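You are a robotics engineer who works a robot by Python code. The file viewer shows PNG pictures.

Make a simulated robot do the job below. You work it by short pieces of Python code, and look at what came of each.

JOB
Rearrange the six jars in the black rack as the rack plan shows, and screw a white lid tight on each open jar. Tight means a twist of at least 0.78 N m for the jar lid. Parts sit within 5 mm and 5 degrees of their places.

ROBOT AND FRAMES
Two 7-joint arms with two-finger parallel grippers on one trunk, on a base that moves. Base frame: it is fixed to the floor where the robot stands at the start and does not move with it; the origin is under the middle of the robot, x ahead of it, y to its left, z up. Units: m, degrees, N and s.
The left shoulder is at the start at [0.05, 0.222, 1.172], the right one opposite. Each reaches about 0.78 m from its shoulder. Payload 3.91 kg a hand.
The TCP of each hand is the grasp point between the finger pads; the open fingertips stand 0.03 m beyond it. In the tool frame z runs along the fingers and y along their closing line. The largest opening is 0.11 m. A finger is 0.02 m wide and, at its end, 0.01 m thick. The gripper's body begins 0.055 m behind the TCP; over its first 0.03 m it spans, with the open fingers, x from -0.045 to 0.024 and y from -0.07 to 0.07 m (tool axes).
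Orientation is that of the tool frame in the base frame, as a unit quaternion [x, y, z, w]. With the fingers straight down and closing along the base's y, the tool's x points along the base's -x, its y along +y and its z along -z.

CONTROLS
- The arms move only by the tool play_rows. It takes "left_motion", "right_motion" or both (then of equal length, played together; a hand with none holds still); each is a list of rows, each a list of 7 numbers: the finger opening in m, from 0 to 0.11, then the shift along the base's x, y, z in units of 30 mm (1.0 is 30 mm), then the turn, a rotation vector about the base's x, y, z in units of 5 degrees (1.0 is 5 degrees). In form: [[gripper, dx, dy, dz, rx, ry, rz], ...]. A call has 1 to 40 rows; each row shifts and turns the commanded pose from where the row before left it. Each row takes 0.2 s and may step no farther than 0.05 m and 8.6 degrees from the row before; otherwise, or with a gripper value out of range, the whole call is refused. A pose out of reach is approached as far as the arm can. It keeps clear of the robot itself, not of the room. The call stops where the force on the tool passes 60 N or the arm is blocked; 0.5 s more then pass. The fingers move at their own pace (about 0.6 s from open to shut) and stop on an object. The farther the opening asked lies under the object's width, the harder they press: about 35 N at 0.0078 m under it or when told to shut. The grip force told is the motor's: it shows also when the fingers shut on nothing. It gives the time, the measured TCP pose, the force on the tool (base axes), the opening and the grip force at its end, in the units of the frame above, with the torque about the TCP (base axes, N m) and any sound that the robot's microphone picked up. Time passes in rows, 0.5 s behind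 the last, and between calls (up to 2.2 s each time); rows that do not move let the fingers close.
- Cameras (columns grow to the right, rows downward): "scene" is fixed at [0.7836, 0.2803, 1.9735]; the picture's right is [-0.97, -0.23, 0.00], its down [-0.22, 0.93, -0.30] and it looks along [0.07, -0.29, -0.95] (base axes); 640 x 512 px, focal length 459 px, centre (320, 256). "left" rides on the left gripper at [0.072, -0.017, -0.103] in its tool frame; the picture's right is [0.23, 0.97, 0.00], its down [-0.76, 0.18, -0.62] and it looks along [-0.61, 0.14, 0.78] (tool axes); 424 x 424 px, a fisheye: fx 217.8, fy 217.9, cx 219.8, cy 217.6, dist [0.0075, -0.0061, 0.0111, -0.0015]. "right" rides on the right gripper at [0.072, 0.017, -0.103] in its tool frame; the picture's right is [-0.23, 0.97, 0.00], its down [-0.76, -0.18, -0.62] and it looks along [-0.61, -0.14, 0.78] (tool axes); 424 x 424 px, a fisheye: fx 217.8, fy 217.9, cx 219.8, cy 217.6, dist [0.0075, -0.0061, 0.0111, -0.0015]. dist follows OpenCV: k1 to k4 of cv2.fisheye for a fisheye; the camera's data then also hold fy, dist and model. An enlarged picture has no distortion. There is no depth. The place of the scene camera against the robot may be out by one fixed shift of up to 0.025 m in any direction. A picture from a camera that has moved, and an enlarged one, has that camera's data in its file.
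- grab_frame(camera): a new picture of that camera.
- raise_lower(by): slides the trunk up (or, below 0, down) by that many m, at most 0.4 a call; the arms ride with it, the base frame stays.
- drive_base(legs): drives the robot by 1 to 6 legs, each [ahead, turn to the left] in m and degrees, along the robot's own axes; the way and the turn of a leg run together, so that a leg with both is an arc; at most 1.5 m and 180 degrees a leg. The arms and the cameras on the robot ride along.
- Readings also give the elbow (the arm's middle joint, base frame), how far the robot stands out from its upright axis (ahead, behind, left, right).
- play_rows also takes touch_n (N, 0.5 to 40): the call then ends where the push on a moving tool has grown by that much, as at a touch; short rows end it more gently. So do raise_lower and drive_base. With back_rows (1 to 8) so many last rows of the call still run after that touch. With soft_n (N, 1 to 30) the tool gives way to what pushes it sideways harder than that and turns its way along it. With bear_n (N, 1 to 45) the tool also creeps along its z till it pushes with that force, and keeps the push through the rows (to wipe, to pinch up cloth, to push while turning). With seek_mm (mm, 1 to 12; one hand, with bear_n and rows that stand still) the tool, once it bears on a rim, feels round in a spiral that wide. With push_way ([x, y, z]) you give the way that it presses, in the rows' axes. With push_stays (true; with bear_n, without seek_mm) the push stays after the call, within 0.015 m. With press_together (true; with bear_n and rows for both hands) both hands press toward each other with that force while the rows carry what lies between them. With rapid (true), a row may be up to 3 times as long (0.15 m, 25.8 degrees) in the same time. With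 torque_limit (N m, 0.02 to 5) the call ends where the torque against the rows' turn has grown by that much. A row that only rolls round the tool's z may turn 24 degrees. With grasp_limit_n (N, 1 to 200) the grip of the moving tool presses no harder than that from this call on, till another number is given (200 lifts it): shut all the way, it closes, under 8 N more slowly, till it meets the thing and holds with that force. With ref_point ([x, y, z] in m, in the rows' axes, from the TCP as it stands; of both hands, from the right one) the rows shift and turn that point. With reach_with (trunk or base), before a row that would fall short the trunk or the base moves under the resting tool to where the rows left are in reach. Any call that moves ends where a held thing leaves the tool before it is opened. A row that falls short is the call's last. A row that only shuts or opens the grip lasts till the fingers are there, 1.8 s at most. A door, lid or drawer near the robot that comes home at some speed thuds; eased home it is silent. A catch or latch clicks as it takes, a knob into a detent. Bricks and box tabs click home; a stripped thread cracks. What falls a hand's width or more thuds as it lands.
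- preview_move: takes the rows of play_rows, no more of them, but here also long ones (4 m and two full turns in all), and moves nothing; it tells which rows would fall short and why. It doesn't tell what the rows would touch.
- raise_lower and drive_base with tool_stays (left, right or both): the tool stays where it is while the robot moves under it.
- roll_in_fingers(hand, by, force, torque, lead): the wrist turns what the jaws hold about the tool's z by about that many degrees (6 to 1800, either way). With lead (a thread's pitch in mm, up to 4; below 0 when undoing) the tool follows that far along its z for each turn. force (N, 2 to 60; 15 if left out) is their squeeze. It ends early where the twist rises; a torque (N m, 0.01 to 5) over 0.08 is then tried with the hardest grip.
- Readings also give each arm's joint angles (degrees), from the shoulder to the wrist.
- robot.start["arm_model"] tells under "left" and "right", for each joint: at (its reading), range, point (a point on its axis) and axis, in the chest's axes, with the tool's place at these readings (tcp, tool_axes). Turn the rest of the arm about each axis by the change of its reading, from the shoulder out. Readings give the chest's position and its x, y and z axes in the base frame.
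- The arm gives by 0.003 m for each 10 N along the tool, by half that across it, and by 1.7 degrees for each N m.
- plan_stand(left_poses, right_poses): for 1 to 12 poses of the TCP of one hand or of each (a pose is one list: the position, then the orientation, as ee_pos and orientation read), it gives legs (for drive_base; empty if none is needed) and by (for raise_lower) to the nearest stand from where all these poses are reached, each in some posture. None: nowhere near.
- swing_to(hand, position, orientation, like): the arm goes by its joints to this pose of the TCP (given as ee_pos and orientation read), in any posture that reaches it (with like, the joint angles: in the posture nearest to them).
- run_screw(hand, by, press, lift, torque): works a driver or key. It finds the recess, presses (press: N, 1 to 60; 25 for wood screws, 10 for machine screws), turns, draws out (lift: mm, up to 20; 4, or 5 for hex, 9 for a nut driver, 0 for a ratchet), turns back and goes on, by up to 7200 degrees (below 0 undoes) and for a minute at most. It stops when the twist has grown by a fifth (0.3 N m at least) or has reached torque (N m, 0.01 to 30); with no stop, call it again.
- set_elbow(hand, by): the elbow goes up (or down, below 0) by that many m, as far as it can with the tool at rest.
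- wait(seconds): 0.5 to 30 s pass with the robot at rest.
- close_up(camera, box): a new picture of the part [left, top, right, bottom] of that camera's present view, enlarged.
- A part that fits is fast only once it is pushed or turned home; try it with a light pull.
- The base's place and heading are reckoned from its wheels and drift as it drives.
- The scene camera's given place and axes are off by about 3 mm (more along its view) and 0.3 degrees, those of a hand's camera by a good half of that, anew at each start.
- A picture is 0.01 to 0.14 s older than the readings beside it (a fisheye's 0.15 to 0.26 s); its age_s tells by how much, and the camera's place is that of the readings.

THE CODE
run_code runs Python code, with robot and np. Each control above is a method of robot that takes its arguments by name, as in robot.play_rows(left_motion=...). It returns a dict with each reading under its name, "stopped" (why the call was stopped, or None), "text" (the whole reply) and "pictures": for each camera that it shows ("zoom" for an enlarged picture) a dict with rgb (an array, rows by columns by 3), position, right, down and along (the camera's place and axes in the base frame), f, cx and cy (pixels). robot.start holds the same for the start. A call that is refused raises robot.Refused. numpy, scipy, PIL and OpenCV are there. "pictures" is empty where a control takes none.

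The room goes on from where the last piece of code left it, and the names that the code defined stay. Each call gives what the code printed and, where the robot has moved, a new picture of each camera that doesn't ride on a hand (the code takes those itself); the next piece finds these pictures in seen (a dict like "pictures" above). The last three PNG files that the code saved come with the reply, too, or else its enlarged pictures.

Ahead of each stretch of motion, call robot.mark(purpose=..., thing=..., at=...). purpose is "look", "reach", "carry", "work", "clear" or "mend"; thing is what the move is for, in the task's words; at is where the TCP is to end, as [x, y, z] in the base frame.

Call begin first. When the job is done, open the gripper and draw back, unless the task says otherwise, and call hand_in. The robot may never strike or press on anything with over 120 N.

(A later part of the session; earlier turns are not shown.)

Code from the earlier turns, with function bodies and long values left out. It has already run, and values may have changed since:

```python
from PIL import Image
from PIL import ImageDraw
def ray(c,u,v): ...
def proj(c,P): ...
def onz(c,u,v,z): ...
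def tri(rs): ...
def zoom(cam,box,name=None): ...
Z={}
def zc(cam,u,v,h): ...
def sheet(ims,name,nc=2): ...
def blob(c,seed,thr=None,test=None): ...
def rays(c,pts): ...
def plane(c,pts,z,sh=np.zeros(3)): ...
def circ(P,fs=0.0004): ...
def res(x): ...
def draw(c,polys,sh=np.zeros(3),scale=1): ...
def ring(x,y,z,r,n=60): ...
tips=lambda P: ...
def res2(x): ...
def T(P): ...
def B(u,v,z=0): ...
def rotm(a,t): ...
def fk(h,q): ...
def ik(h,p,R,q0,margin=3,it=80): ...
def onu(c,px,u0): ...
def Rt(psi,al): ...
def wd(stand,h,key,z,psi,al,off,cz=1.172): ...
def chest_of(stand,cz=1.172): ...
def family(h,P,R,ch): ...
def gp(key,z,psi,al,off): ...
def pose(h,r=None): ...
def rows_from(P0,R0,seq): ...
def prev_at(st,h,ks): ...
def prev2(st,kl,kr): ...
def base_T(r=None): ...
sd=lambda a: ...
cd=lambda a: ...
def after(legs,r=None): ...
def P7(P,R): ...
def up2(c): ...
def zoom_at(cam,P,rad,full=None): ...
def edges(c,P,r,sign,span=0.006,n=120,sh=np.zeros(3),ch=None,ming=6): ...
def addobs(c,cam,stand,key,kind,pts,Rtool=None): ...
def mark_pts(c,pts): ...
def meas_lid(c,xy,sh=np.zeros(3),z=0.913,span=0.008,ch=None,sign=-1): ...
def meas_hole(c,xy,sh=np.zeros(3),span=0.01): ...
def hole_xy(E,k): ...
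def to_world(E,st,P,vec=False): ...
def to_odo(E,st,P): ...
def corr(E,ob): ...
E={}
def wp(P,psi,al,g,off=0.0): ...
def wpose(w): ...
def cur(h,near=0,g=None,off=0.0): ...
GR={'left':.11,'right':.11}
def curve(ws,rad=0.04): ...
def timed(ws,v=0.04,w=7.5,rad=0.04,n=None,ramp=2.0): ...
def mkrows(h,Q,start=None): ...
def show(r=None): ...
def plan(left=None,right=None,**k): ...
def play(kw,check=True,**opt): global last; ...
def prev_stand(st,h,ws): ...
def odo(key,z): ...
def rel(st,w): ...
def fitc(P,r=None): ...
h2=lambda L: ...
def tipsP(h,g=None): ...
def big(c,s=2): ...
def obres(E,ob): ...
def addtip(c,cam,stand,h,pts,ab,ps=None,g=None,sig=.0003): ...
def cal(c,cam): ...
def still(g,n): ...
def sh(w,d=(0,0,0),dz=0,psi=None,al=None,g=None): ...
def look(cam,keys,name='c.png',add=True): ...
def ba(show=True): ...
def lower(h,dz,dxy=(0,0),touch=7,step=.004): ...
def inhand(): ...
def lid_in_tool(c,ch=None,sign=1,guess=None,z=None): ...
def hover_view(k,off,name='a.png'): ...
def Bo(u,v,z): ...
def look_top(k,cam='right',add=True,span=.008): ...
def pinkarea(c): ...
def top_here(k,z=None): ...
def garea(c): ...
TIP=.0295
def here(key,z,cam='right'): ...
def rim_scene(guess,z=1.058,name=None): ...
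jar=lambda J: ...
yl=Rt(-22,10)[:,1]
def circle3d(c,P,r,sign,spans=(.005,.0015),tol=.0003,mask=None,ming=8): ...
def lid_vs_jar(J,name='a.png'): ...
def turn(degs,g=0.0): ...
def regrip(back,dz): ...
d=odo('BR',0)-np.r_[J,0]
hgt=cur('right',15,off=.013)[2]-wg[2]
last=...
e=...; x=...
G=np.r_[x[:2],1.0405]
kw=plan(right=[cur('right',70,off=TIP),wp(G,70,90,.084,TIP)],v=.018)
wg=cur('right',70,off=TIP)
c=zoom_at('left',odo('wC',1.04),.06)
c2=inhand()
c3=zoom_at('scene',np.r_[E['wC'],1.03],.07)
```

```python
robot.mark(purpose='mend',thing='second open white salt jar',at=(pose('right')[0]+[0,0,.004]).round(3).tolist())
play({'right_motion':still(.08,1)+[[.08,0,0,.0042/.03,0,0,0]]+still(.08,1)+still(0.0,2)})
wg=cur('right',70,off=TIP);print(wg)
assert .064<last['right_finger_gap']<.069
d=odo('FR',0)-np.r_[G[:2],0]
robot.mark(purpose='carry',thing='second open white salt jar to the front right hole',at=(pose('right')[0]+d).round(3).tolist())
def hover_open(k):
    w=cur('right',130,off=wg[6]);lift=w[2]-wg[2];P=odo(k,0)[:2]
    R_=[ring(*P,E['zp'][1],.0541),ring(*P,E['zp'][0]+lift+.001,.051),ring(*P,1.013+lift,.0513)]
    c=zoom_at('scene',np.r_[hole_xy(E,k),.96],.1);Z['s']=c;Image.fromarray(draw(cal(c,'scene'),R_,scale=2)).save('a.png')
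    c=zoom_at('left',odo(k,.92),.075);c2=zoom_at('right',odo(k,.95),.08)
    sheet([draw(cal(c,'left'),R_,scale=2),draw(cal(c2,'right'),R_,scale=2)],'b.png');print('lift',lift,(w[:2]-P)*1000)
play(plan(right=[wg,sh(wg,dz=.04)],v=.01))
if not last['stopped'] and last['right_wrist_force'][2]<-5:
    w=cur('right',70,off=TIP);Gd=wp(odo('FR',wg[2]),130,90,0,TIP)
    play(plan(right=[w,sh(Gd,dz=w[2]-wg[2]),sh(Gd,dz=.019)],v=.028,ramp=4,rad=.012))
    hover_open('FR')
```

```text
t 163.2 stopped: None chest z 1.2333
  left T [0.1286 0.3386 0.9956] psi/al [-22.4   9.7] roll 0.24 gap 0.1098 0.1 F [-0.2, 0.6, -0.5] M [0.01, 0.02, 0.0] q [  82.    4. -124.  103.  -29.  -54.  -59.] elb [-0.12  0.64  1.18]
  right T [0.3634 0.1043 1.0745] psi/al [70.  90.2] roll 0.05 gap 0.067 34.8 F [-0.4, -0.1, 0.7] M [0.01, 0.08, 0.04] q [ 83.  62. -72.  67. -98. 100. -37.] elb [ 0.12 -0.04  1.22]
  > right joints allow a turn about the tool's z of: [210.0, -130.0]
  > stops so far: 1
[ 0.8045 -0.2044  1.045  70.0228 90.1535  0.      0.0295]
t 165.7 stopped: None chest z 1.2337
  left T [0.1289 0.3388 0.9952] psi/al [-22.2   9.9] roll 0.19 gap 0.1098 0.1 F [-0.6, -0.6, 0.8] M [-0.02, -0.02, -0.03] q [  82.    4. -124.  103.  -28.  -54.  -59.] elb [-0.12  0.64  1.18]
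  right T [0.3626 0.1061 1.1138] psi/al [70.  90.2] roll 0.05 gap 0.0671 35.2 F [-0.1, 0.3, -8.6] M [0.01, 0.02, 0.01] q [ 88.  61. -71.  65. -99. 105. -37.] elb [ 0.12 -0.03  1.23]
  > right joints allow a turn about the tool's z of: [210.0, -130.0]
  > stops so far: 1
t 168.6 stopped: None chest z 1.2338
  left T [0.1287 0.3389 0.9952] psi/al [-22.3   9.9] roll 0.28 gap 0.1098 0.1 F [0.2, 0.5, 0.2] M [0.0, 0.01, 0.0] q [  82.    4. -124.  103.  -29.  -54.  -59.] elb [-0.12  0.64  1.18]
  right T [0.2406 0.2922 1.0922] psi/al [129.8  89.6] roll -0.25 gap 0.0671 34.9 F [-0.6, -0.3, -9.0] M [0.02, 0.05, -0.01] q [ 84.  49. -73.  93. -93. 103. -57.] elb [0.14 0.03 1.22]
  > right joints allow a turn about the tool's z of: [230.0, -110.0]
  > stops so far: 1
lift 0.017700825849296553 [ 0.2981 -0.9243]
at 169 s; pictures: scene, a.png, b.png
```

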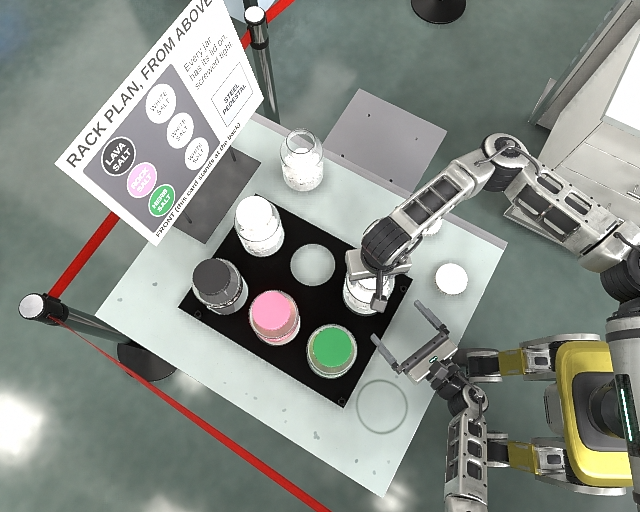

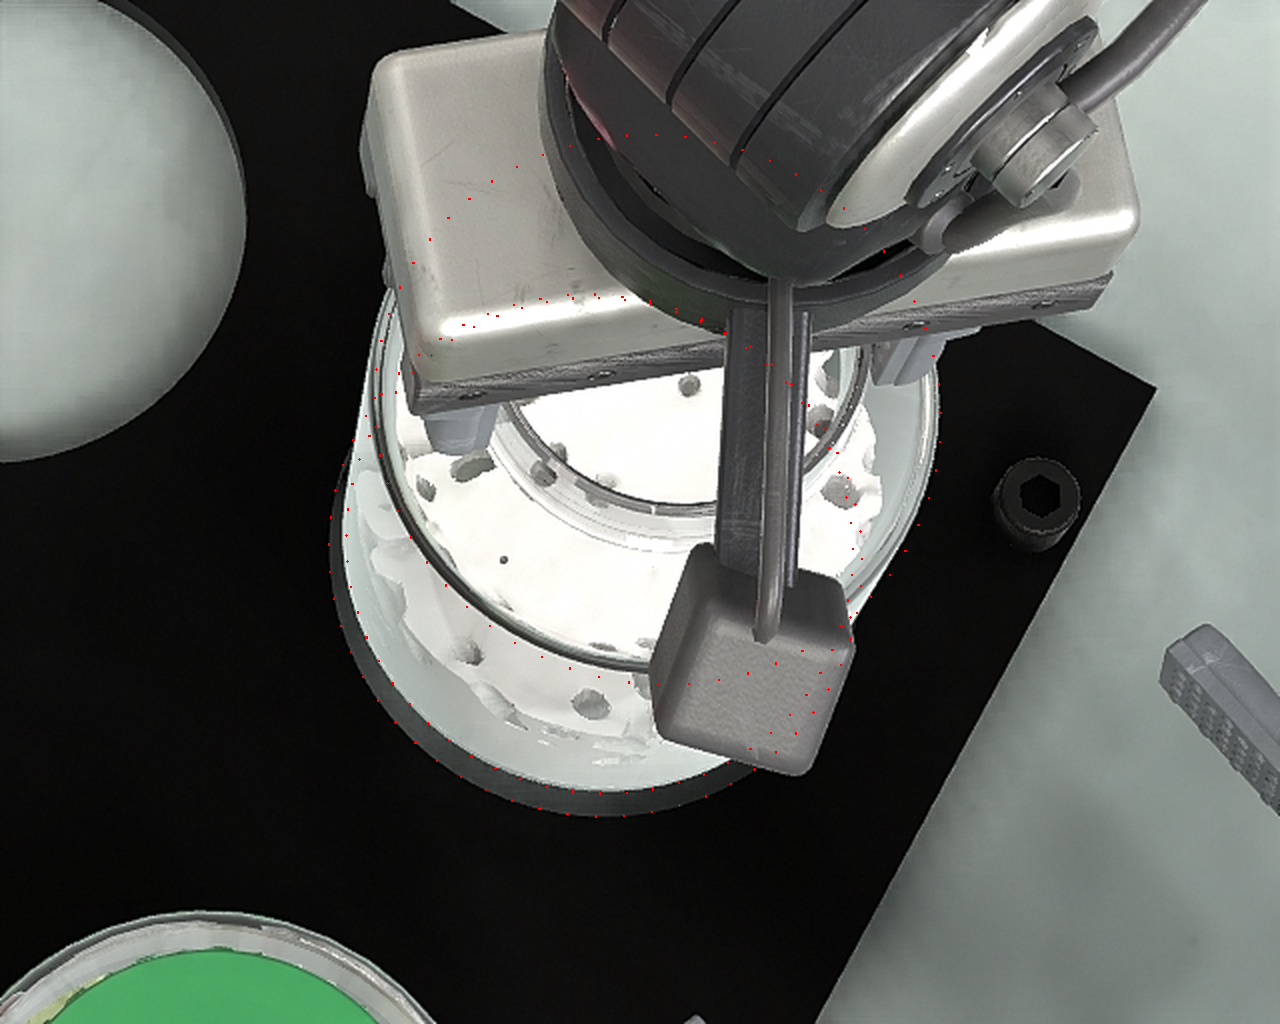

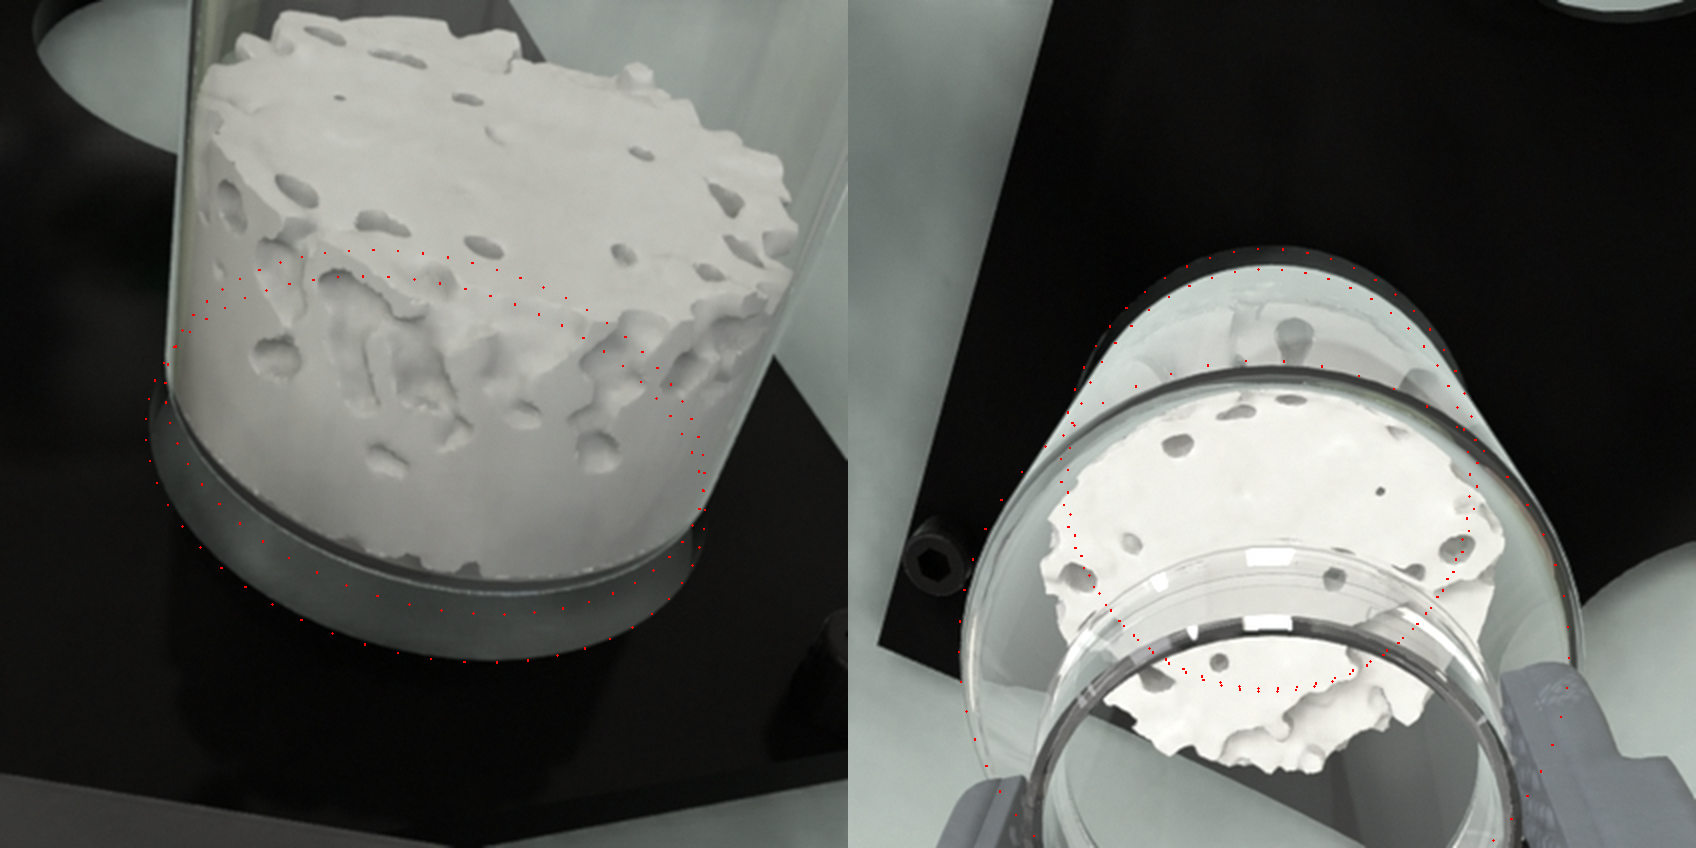

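```python
lower('right',.0225,(-0.0003,0.0004),touch=10)
hgt=cur('right',130,off=TIP)[2]-wg[2];print('height',hgt)
J=odo('FR',0)[:2]
c=zoom('left',[90,60,320,260]);Image.fromarray(draw(cal(c,'left'),jar(J)+[tipsP('left')],scale=2)).save('b.png')
P,R=pose('left');print('jar in left tool frame',R.T@(np.r_[J,.972]-P))
c=zoom_at('scene',np.r_[hole_xy(E,'FR'),.96],.1);Image.fromarray(draw(cal(c,'scene'),jar(J),scale=2)).save('a.png')
```

```text
t 170.1 stopped: None chest z 1.2326
  left T [0.1281 0.3383 0.9948] psi/al [-22.4   9.8] roll 0.15 gap 0.1098 0.1 F [-0.2, -1.3, -0.1] M [0.02, -0.01, 0.02] q [  82.    4. -124.  103.  -29.  -54.  -59.] elb [-0.12  0.64  1.18]
  right T [0.2388 0.2927 1.0748] psi/al [129.8  89.8] roll 0.03 gap 0.0671 34.8 F [-1.9, -0.3, -0.2] M [-0.09, -0.18, -0.04] q [ 82.  49. -73.  94. -94. 101. -56.] elb [0.14 0.03 1.21]
  > right joints allow a turn about the tool's z of: [230.0, -110.0]
  > stops so far: 1
height 0.00030000006977948246
jar in left tool frame [-0.002  -0.0007  0.1226]
at 170 s; pictures: scene, b.png, a.png
```

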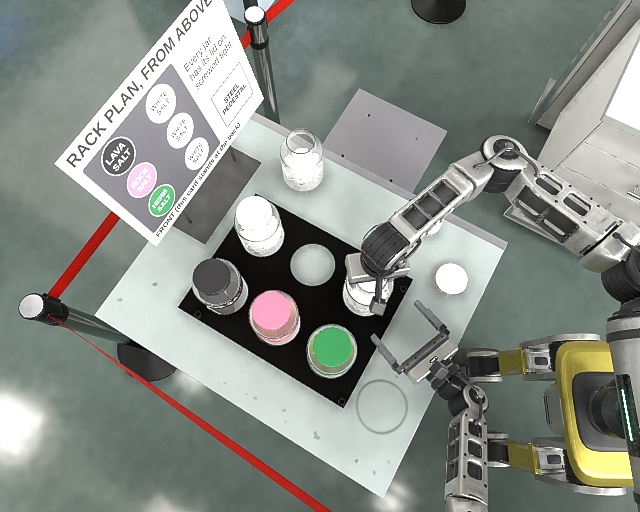

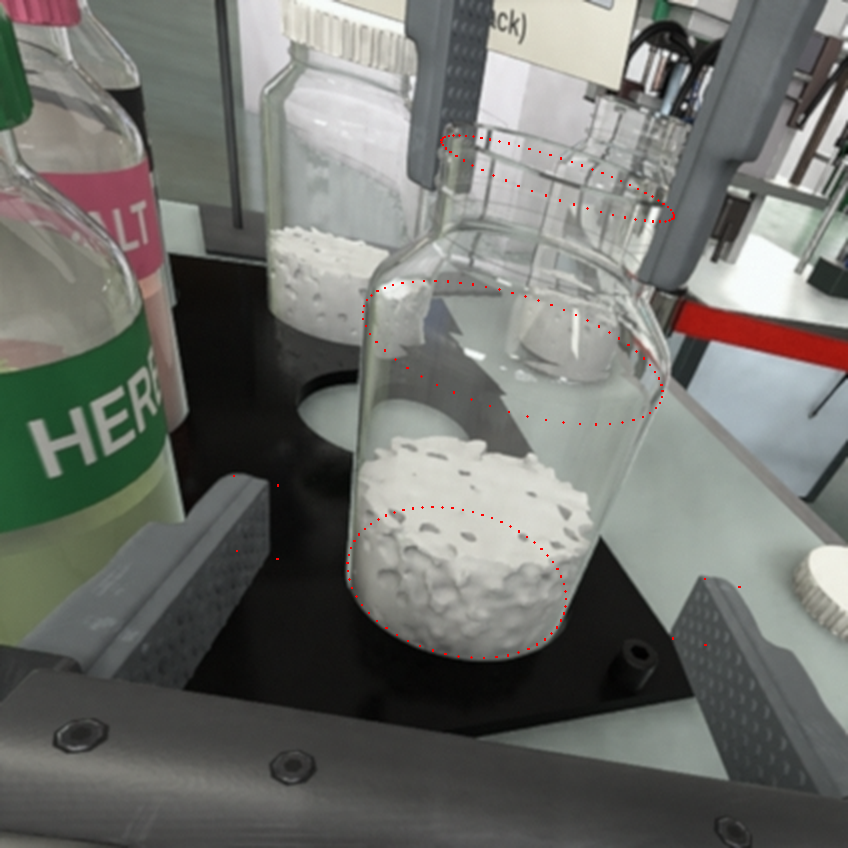

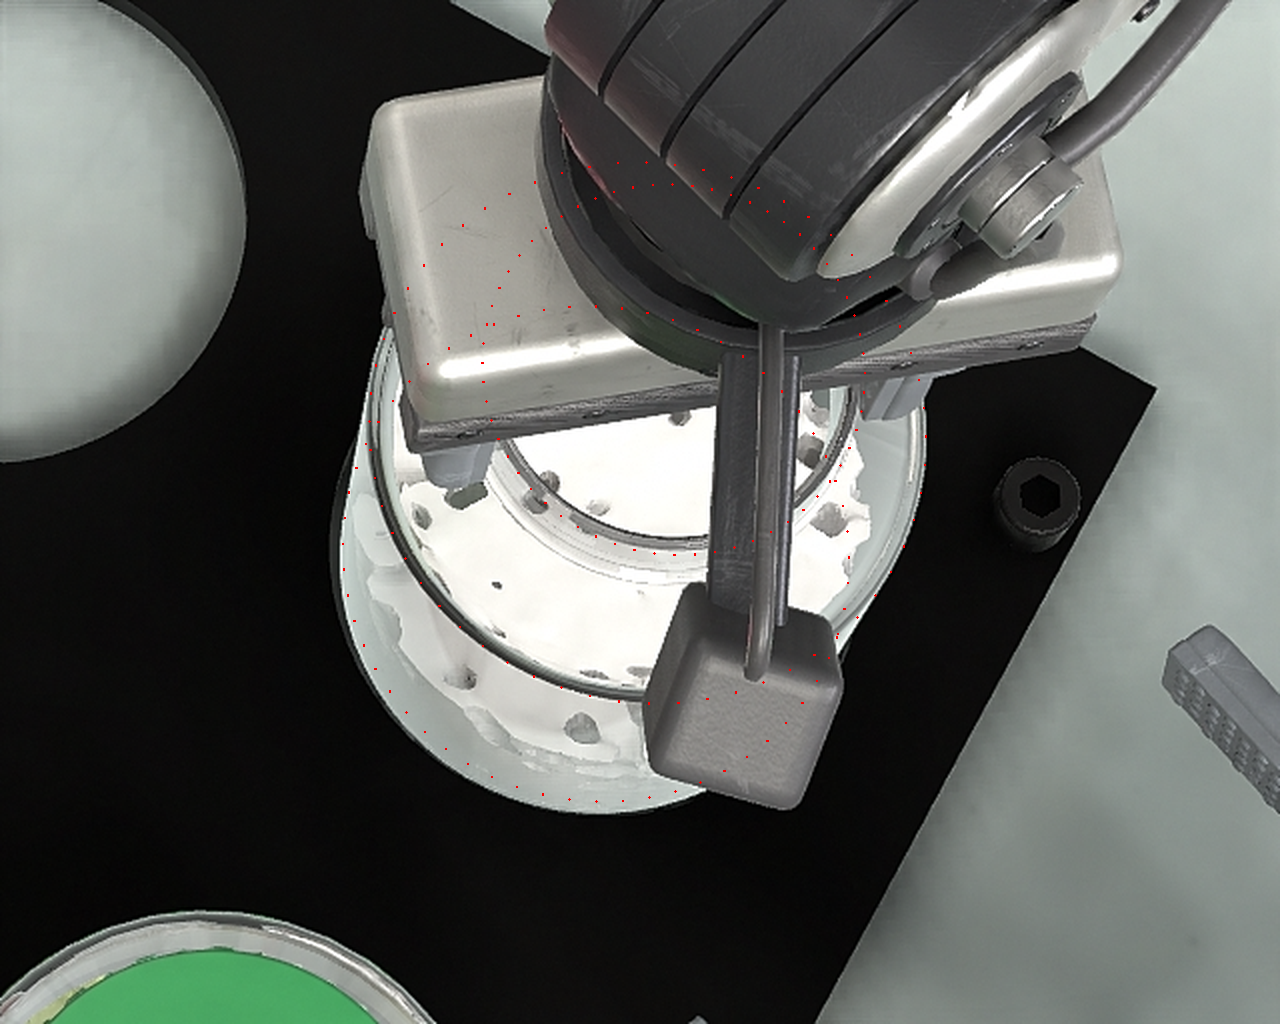

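```python
robot.mark(purpose='clear',thing='second open white salt jar',at=(pose('right')[0]+[0,0,.04]).round(3).tolist())
last=robot.play_rows(right_motion=still(.09,1));GR['right']=.09
G=odo('L2',.902);Gh=np.r_[J,.972]
robot.mark(purpose='reach',thing='second white lid, left hand to the jar',at=(G+[0,0,TIP]).round(3).tolist())
wr=cur('right',130,off=TIP);wlf=cur('left',-22,off=.012)
kw=plan(right=[wr,sh(wr,dz=.045,g=.095),wp(G+[0,0,.185],205,90,.098,TIP),wp(G+[0,0,.04],228,90,.098,TIP)],left=[wlf,wp(Gh+.0006*yl,-22,10,.11,.012)],v=.04,w=8.3,rad=[.02,.07])
kw['left_motion']+=still(.11,1)+still(0.0,1);kw['right_motion']+=still(.098,2)
play(kw)
J,sc_=rim_scene(odo('FR',0),name='a.png');print(J,odo('FR',0),sc_)
def lid_here(k):
    c=cal(zoom_at('right',odo(k,.915),.055),'right');L,rl,p1=circle3d(c,odo(k,.9155),.0375,-1,spans=(.007,.0015))
    o=c['position'];L2=o+(L-o)*.0376/rl;print(k,'map',odo(k,.9155),'seen',L,rl,L2,len(p1));Image.fromarray(mark_pts(c,p1)).save('b.png');return L,L2
La,Lb=lid_here('L2')
```

```text
t 176.8 stopped: None chest z 1.2322
  left T [0.2297 0.2974 0.9731] psi/al [-22.2   9.9] roll -0.16 gap 0.1018 34.9 F [-0.3, 0.2, -0.2] M [-0.02, -0.02, -0.01] q [  75.  -11. -120.   71.  -30.  -39.  -54.] elb [-0.1   0.57  1.15]
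  right T [0.0815 0.1572 0.9668] psi/al [-131.8   90.1] roll -0.03 gap 0.0977 0.0 F [0.7, 0.3, -0.4] M [-0.03, -0.01, 0.03] q [  64.   84.  -83.  138. -106.   80. -143.] elb [ 0.04 -0.12  1.21]
  > left joints allow a turn about the tool's z of: [140.0, -190.0]
  > right joints allow a turn about the tool's z of: [310.0, -30.0]
  > stops so far: 1
[0.7442 0.0128] [0.7422 0.0126 0.    ] -43.462270311785346
L2 map [ 0.5505 -0.069   0.9155] seen [ 0.5473 -0.0692  0.9155] 0.03724517878072413 [ 0.548 -0.069  0.914] 209
at 177 s; pictures: scene, a.png, b.png
```

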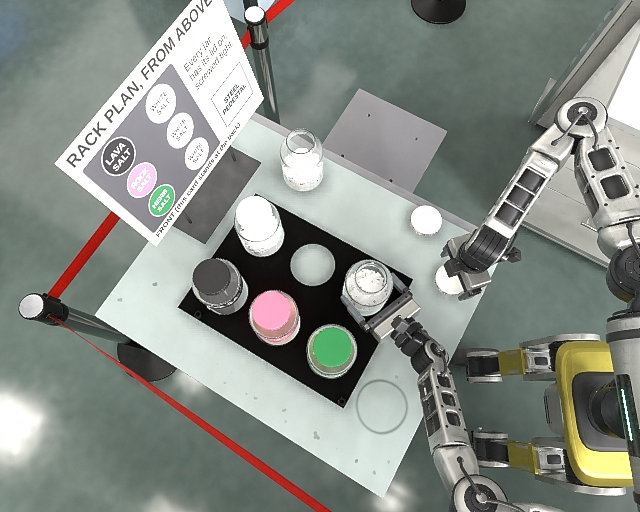

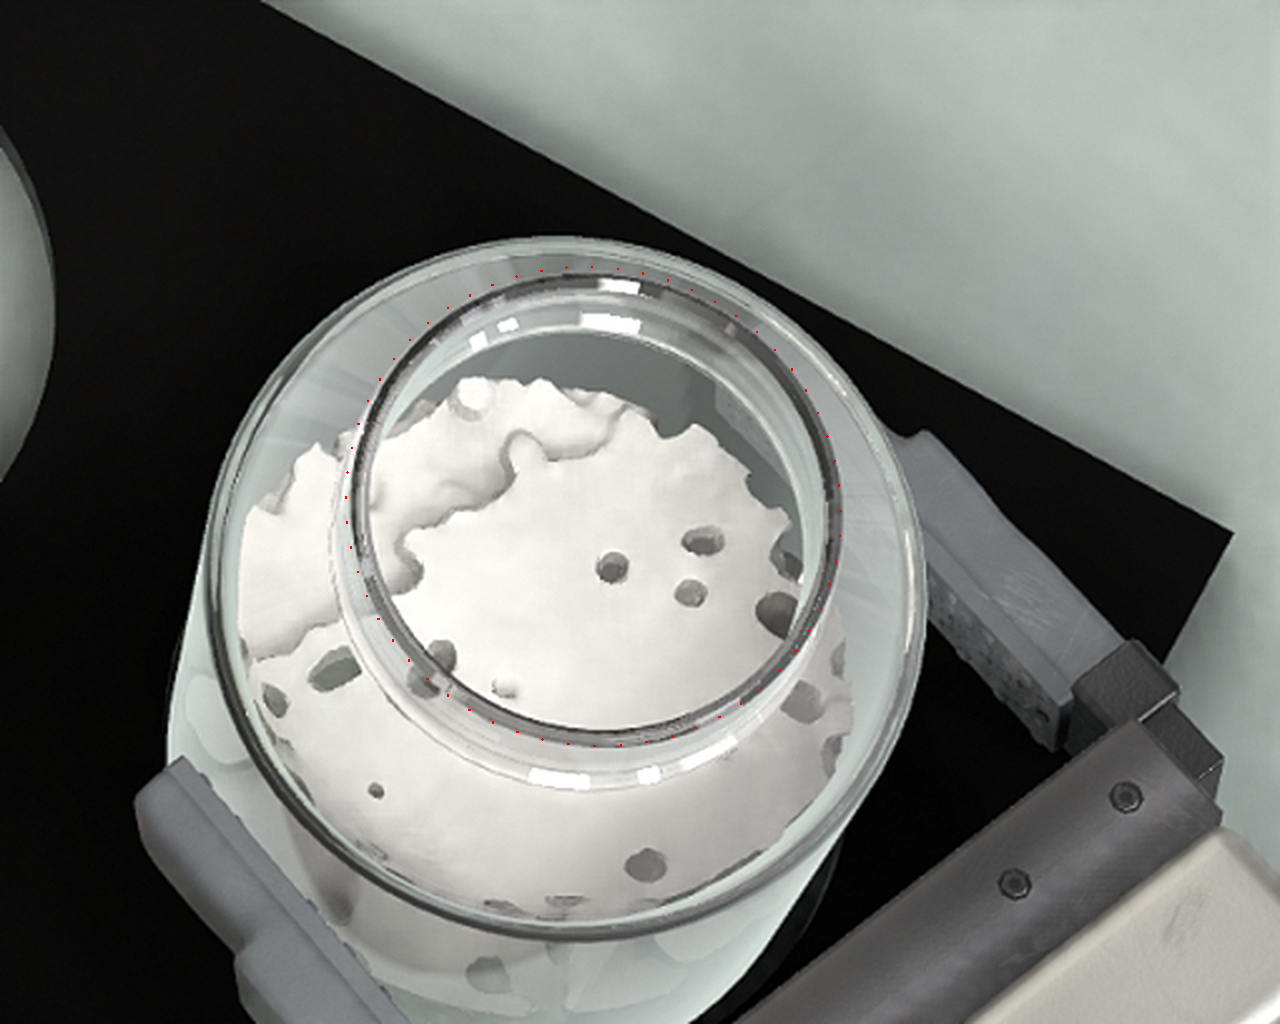

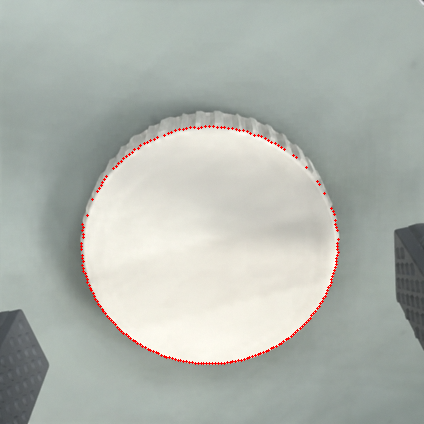

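```python
def tool_from_cam(h='right'):
    c=robot.grab_frame(camera=h)['pictures'][h];sg=-1 if h=='left' else 1
    A=np.array([[-sg*.2285,.9735,0],[-.7607,-sg*.1786,-.6241],[-.6076,-sg*.1426,.7814]]).T
    R=np.array([c['right'],c['down'],c['along']]).T@np.linalg.inv(A);return c['position']-R@np.array([.072,sg*.017,-.103]),R
def take_lid(k,psi):
    La,Lb=lid_here(k);P,R=tool_from_cam();print('tool by camera',P,pose('right')[0])
    d=(Lb-[0,0,.0125])-(P+TIP*R[:,2]);print('move',d)
    w=cur('right',psi,off=TIP)
    kw=plan(right=[w,sh(w,d,g=.09)],v=.015);kw['right_motion']+=still(.09,1)+still(0.0,2);play(kw)
    assert .072<last['right_finger_gap']<.076
take_lid('L2',228)
def lid_over(J):
    Gc=np.r_[J,1.077]
    robot.mark(purpose='carry',thing='white lid onto the open jar',at=[float(J[0].round(3)),float(J[1].round(3)),1.081])
    wr=cur('right',228,off=TIP);dv=np.r_[J-wr[:2],0];dv/=np.linalg.norm(dv)
    play(plan(right=[wr,sh(wr,dz=.05),sh(wr,.06*dv,dz=.19),wp(Gc+[0,0,.014],237,90,0,TIP),wp(Gc,237,90,0,TIP)],v=.04,rad=[.02,.05,.02],ramp=3))
    c,L,S,pp=lid_vs_jar(J);P,R=tool_from_cam();print('lid in tool',R.T@(L-P))
    cl=cal(zoom('left',[150,0,385,135]),'left');w=cur('right',230,off=TIP)
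    im=Image.fromarray(big(c));d=ImageDraw.Draw(im)
    for a in pp*2+.5:d.ellipse([a[0]-1,a[1]-1,a[0]+1,a[1]+1],fill=(255,0,0))
    sheet([np.array(im),draw(cl,[ring(*J,1.058,.0335),ring(*J,w[2]-.0025,.0377)],scale=2)],'a.png')
lid_over(J)
```

```text
L2 map [ 0.5505 -0.069   0.9155] seen [ 0.5473 -0.0692  0.9155] 0.037245793625330155 [ 0.548 -0.069  0.914] 209
tool by camera [ 0.5503 -0.0703  0.9648] [ 0.5509 -0.0704  0.9668]
move [-0.0023  0.0013 -0.0338]
t 178.8 stopped: None chest z 1.2322
  left T [0.2297 0.2974 0.9731] psi/al [-22.2   9.9] roll -0.16 gap 0.1018 34.9 F [1.1, 0.3, -0.2] M [0.02, -0.01, -0.01] q [  75.  -11. -120.   71.  -30.  -39.  -54.] elb [-0.1   0.57  1.15]
  right T [0.077  0.1576 0.9329] psi/al [-131.8   90.1] roll -0.03 gap 0.0742 35.0 F [0.1, 0.1, -0.6] M [0.02, 0.02, -0.03] q [  60.   82.  -86.  136. -112.   75. -141.] elb [ 0.05 -0.12  1.21]
  > right joints allow a turn about the tool's z of: [310.0, -30.0]
  > stops so far: 1
t 181.6 stopped: None chest z 1.2323
  left T [0.2298 0.2973 0.9731] psi/al [-21.9   9.7] roll -0.17 gap 0.1018 35.3 F [-0.2, 0.4, -1.2] M [-0.04, -0.06, 0.02] q [  75.  -11. -120.   71.  -30.  -39.  -54.] elb [-0.1   0.57  1.15]
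  right T [0.2425 0.2943 1.1061] psi/al [-122.8   90. ] roll 0.0 gap 0.0742 35.1 F [-0.2, 0.2, -0.5] M [-0.01, -0.06, -0.01] q [  88.   48.  -75.   92.  -91.  103. -164.] elb [0.14 0.03 1.23]
  > right joints allow a turn about the tool's z of: [330.0, 0.0]
  > stops so far: 1
tool [0.7452 0.0129 1.0766] lid [0.7417 0.0134 1.0911] 0.03687814904157548 [0.743  0.014  1.0888] 192 
shoulder [0.7417 0.0132 1.013 ] 0.05186942331070169 [0.7409 0.0129 1.0152] 82 
jar-lid mm [-0.0028 -0.1299] [-2.0793 -1.1762]
lid in tool [0.0014 0.0016 0.0139]
at 182 s; pictures: scene, b.png, a.png
```

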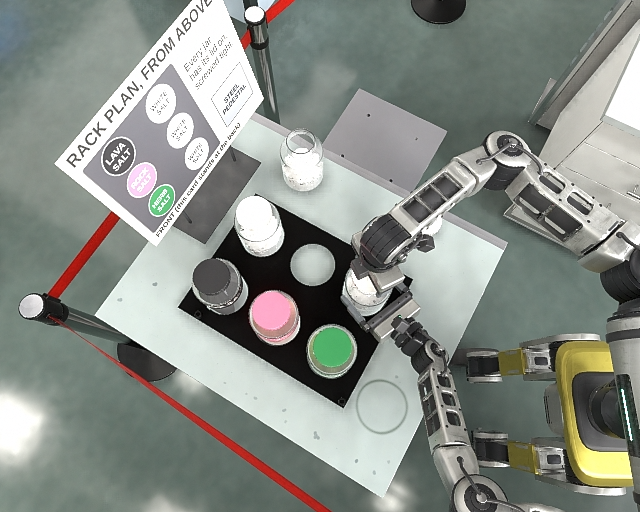

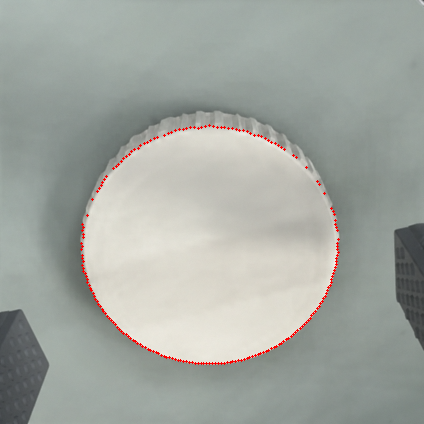

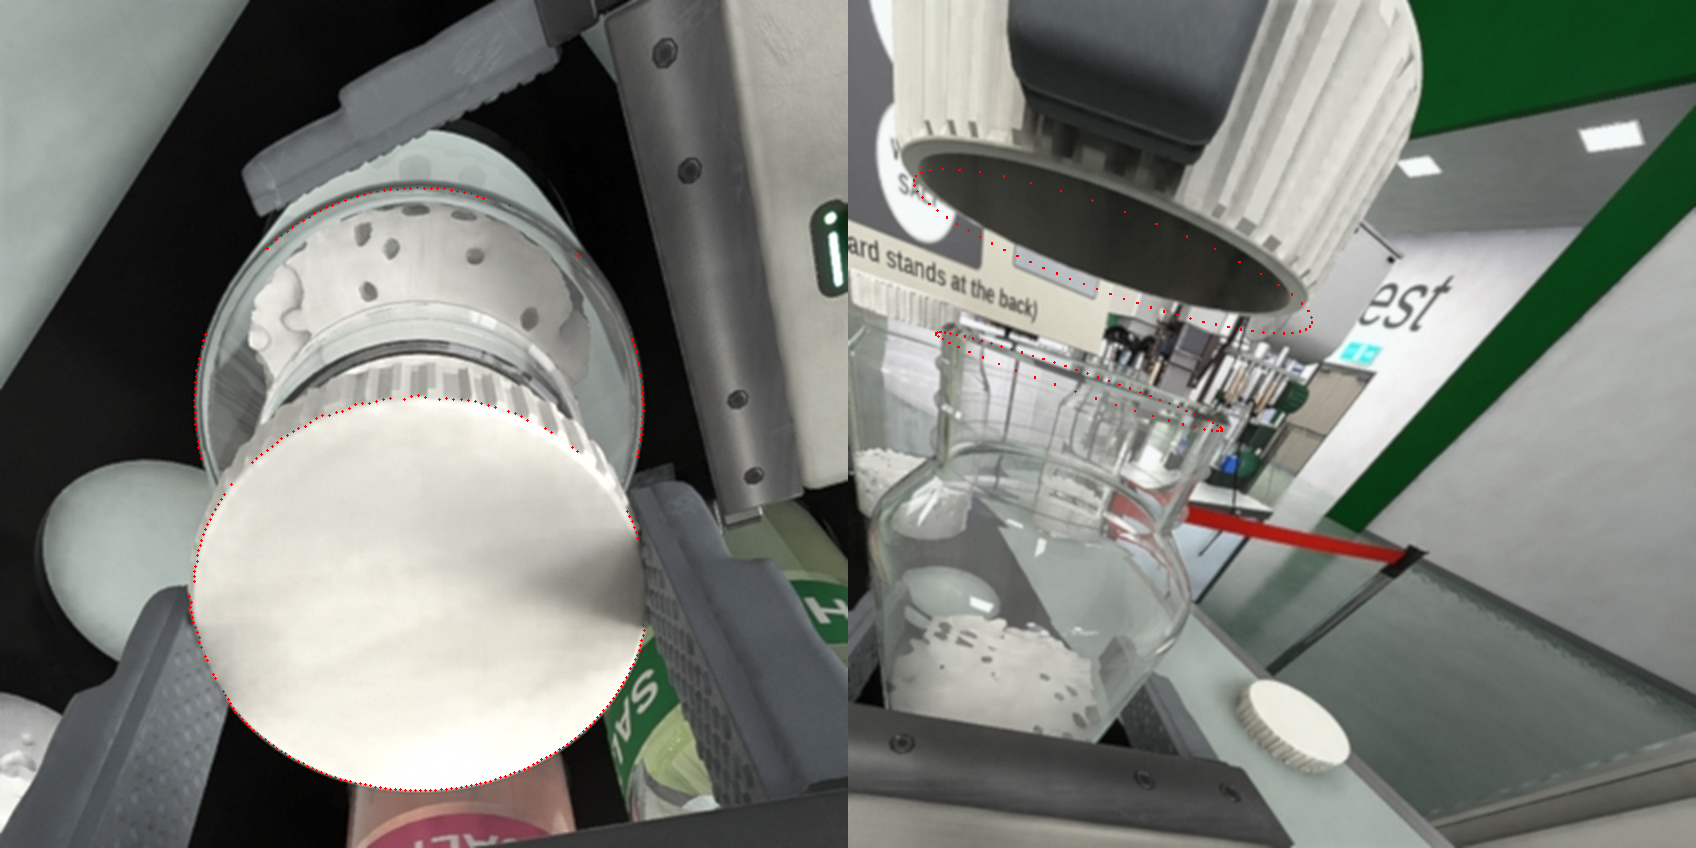

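```python
cl=cal(zoom('left',[150,0,385,135]),'left')
def tang(c,p,q,r):
    a=[np.arctan2(*ray(c,*v)[1][[1,0]]) for v in h2([p,q])];m=np.mean(a);D=r/np.sin(abs(a[0]-a[1])/2);return c['position'][:2]+D*np.array([np.cos(m),np.sin(m)])
Ld=tang(cl,(901-848,152),(1308-848,302),.0368);Nk=tang(cl,(946-848,330),(1222-848,420),.0332);Bd=tang(cl,(868-848,540),(1196-848,610),.0513)
print(Ld,Nk,Bd,'lateral mm',(Nk-Ld)@yl[:2]*1000,(Bd-Ld)@yl[:2]*1000,yl)
Image.fromarray(big(zoom('left',[160,10,360,130]))).save('a.png')
```

```text
[0.7446 0.0156] [0.7467 0.0094] [0.7443 0.0116] lateral mm 3.5299666860439642 3.3934436934029555 [-0.632  -0.7749  0.    ]
at 182 s; pictures: a.png
```

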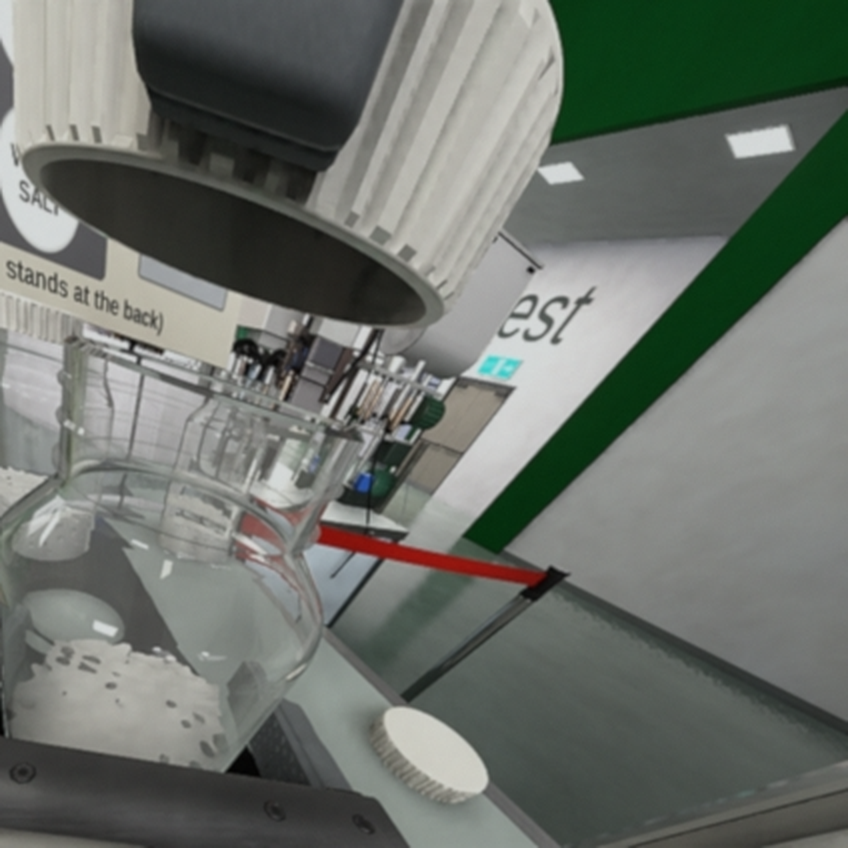

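```python
lower('right',.030,(-.0025,-.0016),touch=4)
zt_=cur('right',230,off=TIP)[2];print('tips z',zt_)
def lid_side(name):
    cl=cal(zoom('left',[150,10,350,140]),'left');return draw(cl,[ring(*J,1.062,.0377),ring(*J,1.0463,.0377)],scale=2)
i0=lid_side('a')
if last['stopped'] and zt_<1.0575:
    robot.mark(purpose='work',thing='white lid, screw it tight',at=[float(J[0].round(3)),float(J[1].round(3)),1.077])
    play({'right_motion':turn([8]+[16]*18+[12,8,4])},bear_n=6,torque_limit=.5)
    print(cur('right',0,off=TIP))
sheet([i0,lid_side('b')],'a.png')
```

```text
t 183.7 stopped: stopped in row 8 (right hand): the force on the tool changed by as much as was asked; the commanded pose now lies on the row's line, as far along as the tool got chest z 1.2323
  left T [0.2299 0.2975 0.9731] psi/al [-22.1   9.6] roll -0.18 gap 0.1018 35.2 F [0.1, 0.3, 0.2] M [0.02, -0.02, 0.0] q [  75.  -11. -120.   71.  -30.  -39.  -54.] elb [-0.09  0.57  1.15]
  right T [0.2401 0.2924 1.0834] psi/al [-122.8   89.9] roll 0.15 gap 0.0742 35.3 F [-0.7, -0.7, 0.5] M [-0.01, 0.05, 0.02] q [  85.   50.  -76.   93.  -93.  101. -164.] elb [0.14 0.03 1.22]
  > right joints allow a turn about the tool's z of: [330.0, 0.0]
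  > stops so far: 1
  > stopped in row 8 (right hand): the force on the tool changed by as much as was asked; the commanded pose now lies on the row's line, as far along as the tool got
tips z 1.0539001179332497
t 188.4 stopped: None chest z 1.2324
  left T [0.2299 0.2975 0.9731] psi/al [-22.1   9.8] roll -0.12 gap 0.1018 35.0 F [1.4, -0.6, 0.0] M [-0.11, -0.05, -0.18] q [  75.  -11. -120.   71.  -30.  -39.  -54.] elb [-0.09  0.57  1.15]
  right T [0.2408 0.2925 1.0802] psi/al [-82.6  90.1] roll 0.25 gap 0.0742 34.9 F [0.2, 0.5, 6.0] M [-0.07, 0.01, 0.07] q [ 77.  48. -65.  93. -98. 106. 155.] elb [0.14 0.03 1.19]
  > right joints allow a turn about the tool's z of: [20.0, -320.0]
  > stops so far: 1
[  0.7429   0.0118   1.0507 -82.6165  90.0599   0.       0.0295]
at 188 s; pictures: scene, a.png
```

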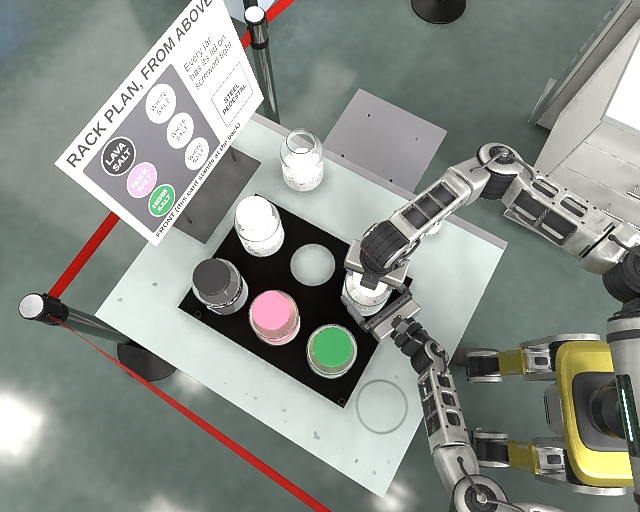

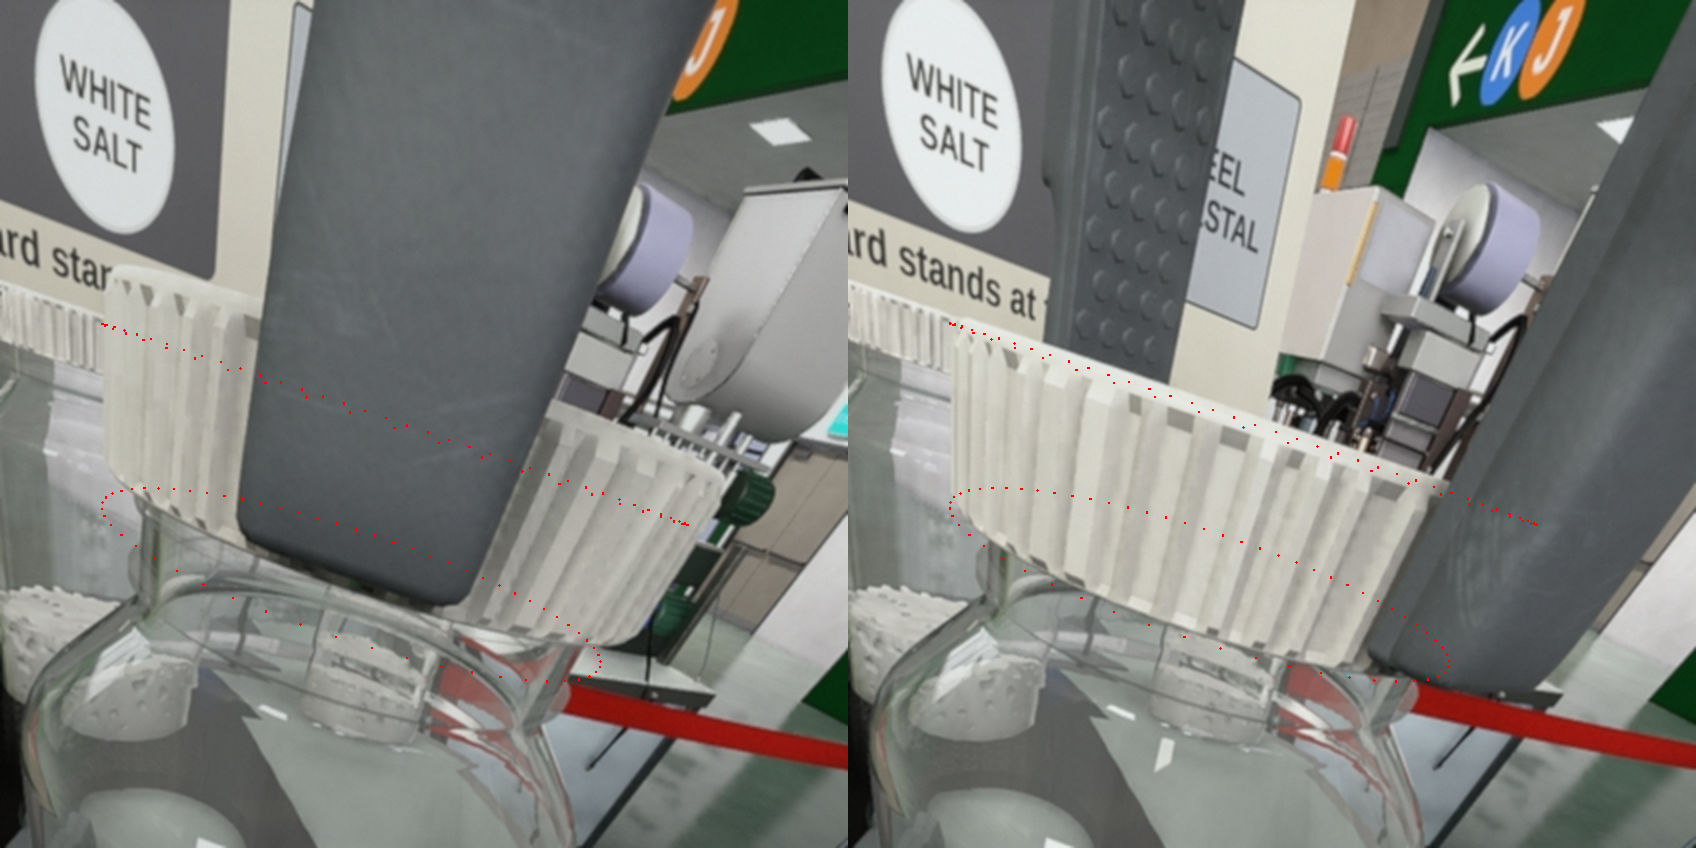

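```python
def twist(): return (last['right_wrist_torque'][2]-last['left_wrist_torque'][2])/2
def tighten(back,dz):
    n=int(np.ceil((back-16)/22))
    rows=still(.088,1)+[[.088,0,0,dz/2/.03,0,0,8/5]]+turn([-(back-16)/n]*n,.088)+[[.088,0,0,dz/2/.03,0,0,8/5]]+still(.088,1)+still(0.0,2)
    play({'right_motion':rows});print(cur('right',0,off=TIP))
    assert .072<last['right_finger_gap']<.078 and not last['stopped']
    play({'right_motion':turn([3]*8+[2]*3)+still(0,3)},torque_limit=1.3)
    for _ in range(5):
        t=twist();print('twist',t,'psi',cur('right',0)[3])
        if t>1.02 or last['stopped']: break
        a=min((1.12-t)/.042,18);n=int(np.ceil(a/1.5))
        play({'right_motion':turn([a/n]*n)+still(0,3)})
tighten(80,-.009)
Image.fromarray(lid_side('b')).save('a.png')
```

```text
t 191.4 stopped: None chest z 1.2323
  left T [0.2299 0.2973 0.9731] psi/al [-22.1   9.8] roll -0.21 gap 0.1018 34.7 F [0.5, -0.6, 0.1] M [-0.02, -0.05, 0.04] q [  75.  -11. -120.   71.  -30.  -39.  -54.] elb [-0.09  0.57  1.15]
  right T [0.2419 0.2922 1.0682] psi/al [-2.9 90.1] roll 0.36 gap 0.0743 35.3 F [0.1, -0.1, 1.0] M [-0.01, -0.01, -0.03] q [ 78.  48. -68.  93. -98. 104.  75.] elb [0.14 0.03 1.19]
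  > right joints allow a turn about the tool's z of: [100.0, -240.0]
  > stops so far: 1
[ 0.7439  0.0109  1.0387 -2.9485 90.0527  0.      0.0295]
t 195.5 stopped: None chest z 1.2323
  left T [0.2294 0.2977 0.9731] psi/al [-23.5   9.8] roll -0.16 gap 0.1018 34.7 F [1.0, 2.3, -0.4] M [-0.04, -0.04, -0.91] q [  75.  -10. -120.   71.  -32.  -37.  -53.] elb [-0.1   0.57  1.15]
  right T [0.2407 0.2926 1.0668] psi/al [-31.2  90.2] roll 0.45 gap 0.0743 34.6 F [-1.3, -0.8, 0.2] M [-0.01, 0.03, 0.99] q [ 76.  48. -66.  93. -98. 104. 104.] elb [0.14 0.03 1.19]
  > right joints allow a turn about the tool's z of: [70.0, -270.0]
  > stops so far: 1
twist 0.95 psi -31.21300331663403
t 196.8 stopped: None chest z 1.2323
  left T [0.2294 0.2977 0.9732] psi/al [-23.9   9.9] roll -0.17 gap 0.1018 35.2 F [1.5, 2.5, -0.5] M [-0.04, 0.03, -1.1] q [  76.  -10. -120.   71.  -32.  -37.  -52.] elb [-0.1   0.58  1.15]
  right T [0.2408 0.2926 1.0668] psi/al [-34.9  90.1] roll 0.31 gap 0.0743 35.2 F [-3.5, -1.9, 0.1] M [0.02, 0.0, 1.19] q [ 76.  48. -66.  93. -98. 104. 107.] elb [0.14 0.03 1.19]
  > right joints allow a turn about the tool's z of: [60.0, -280.0]
  > stops so far: 1
twist 1.145 psi -34.90442011620441
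at 197 s; pictures: scene, a.png
```

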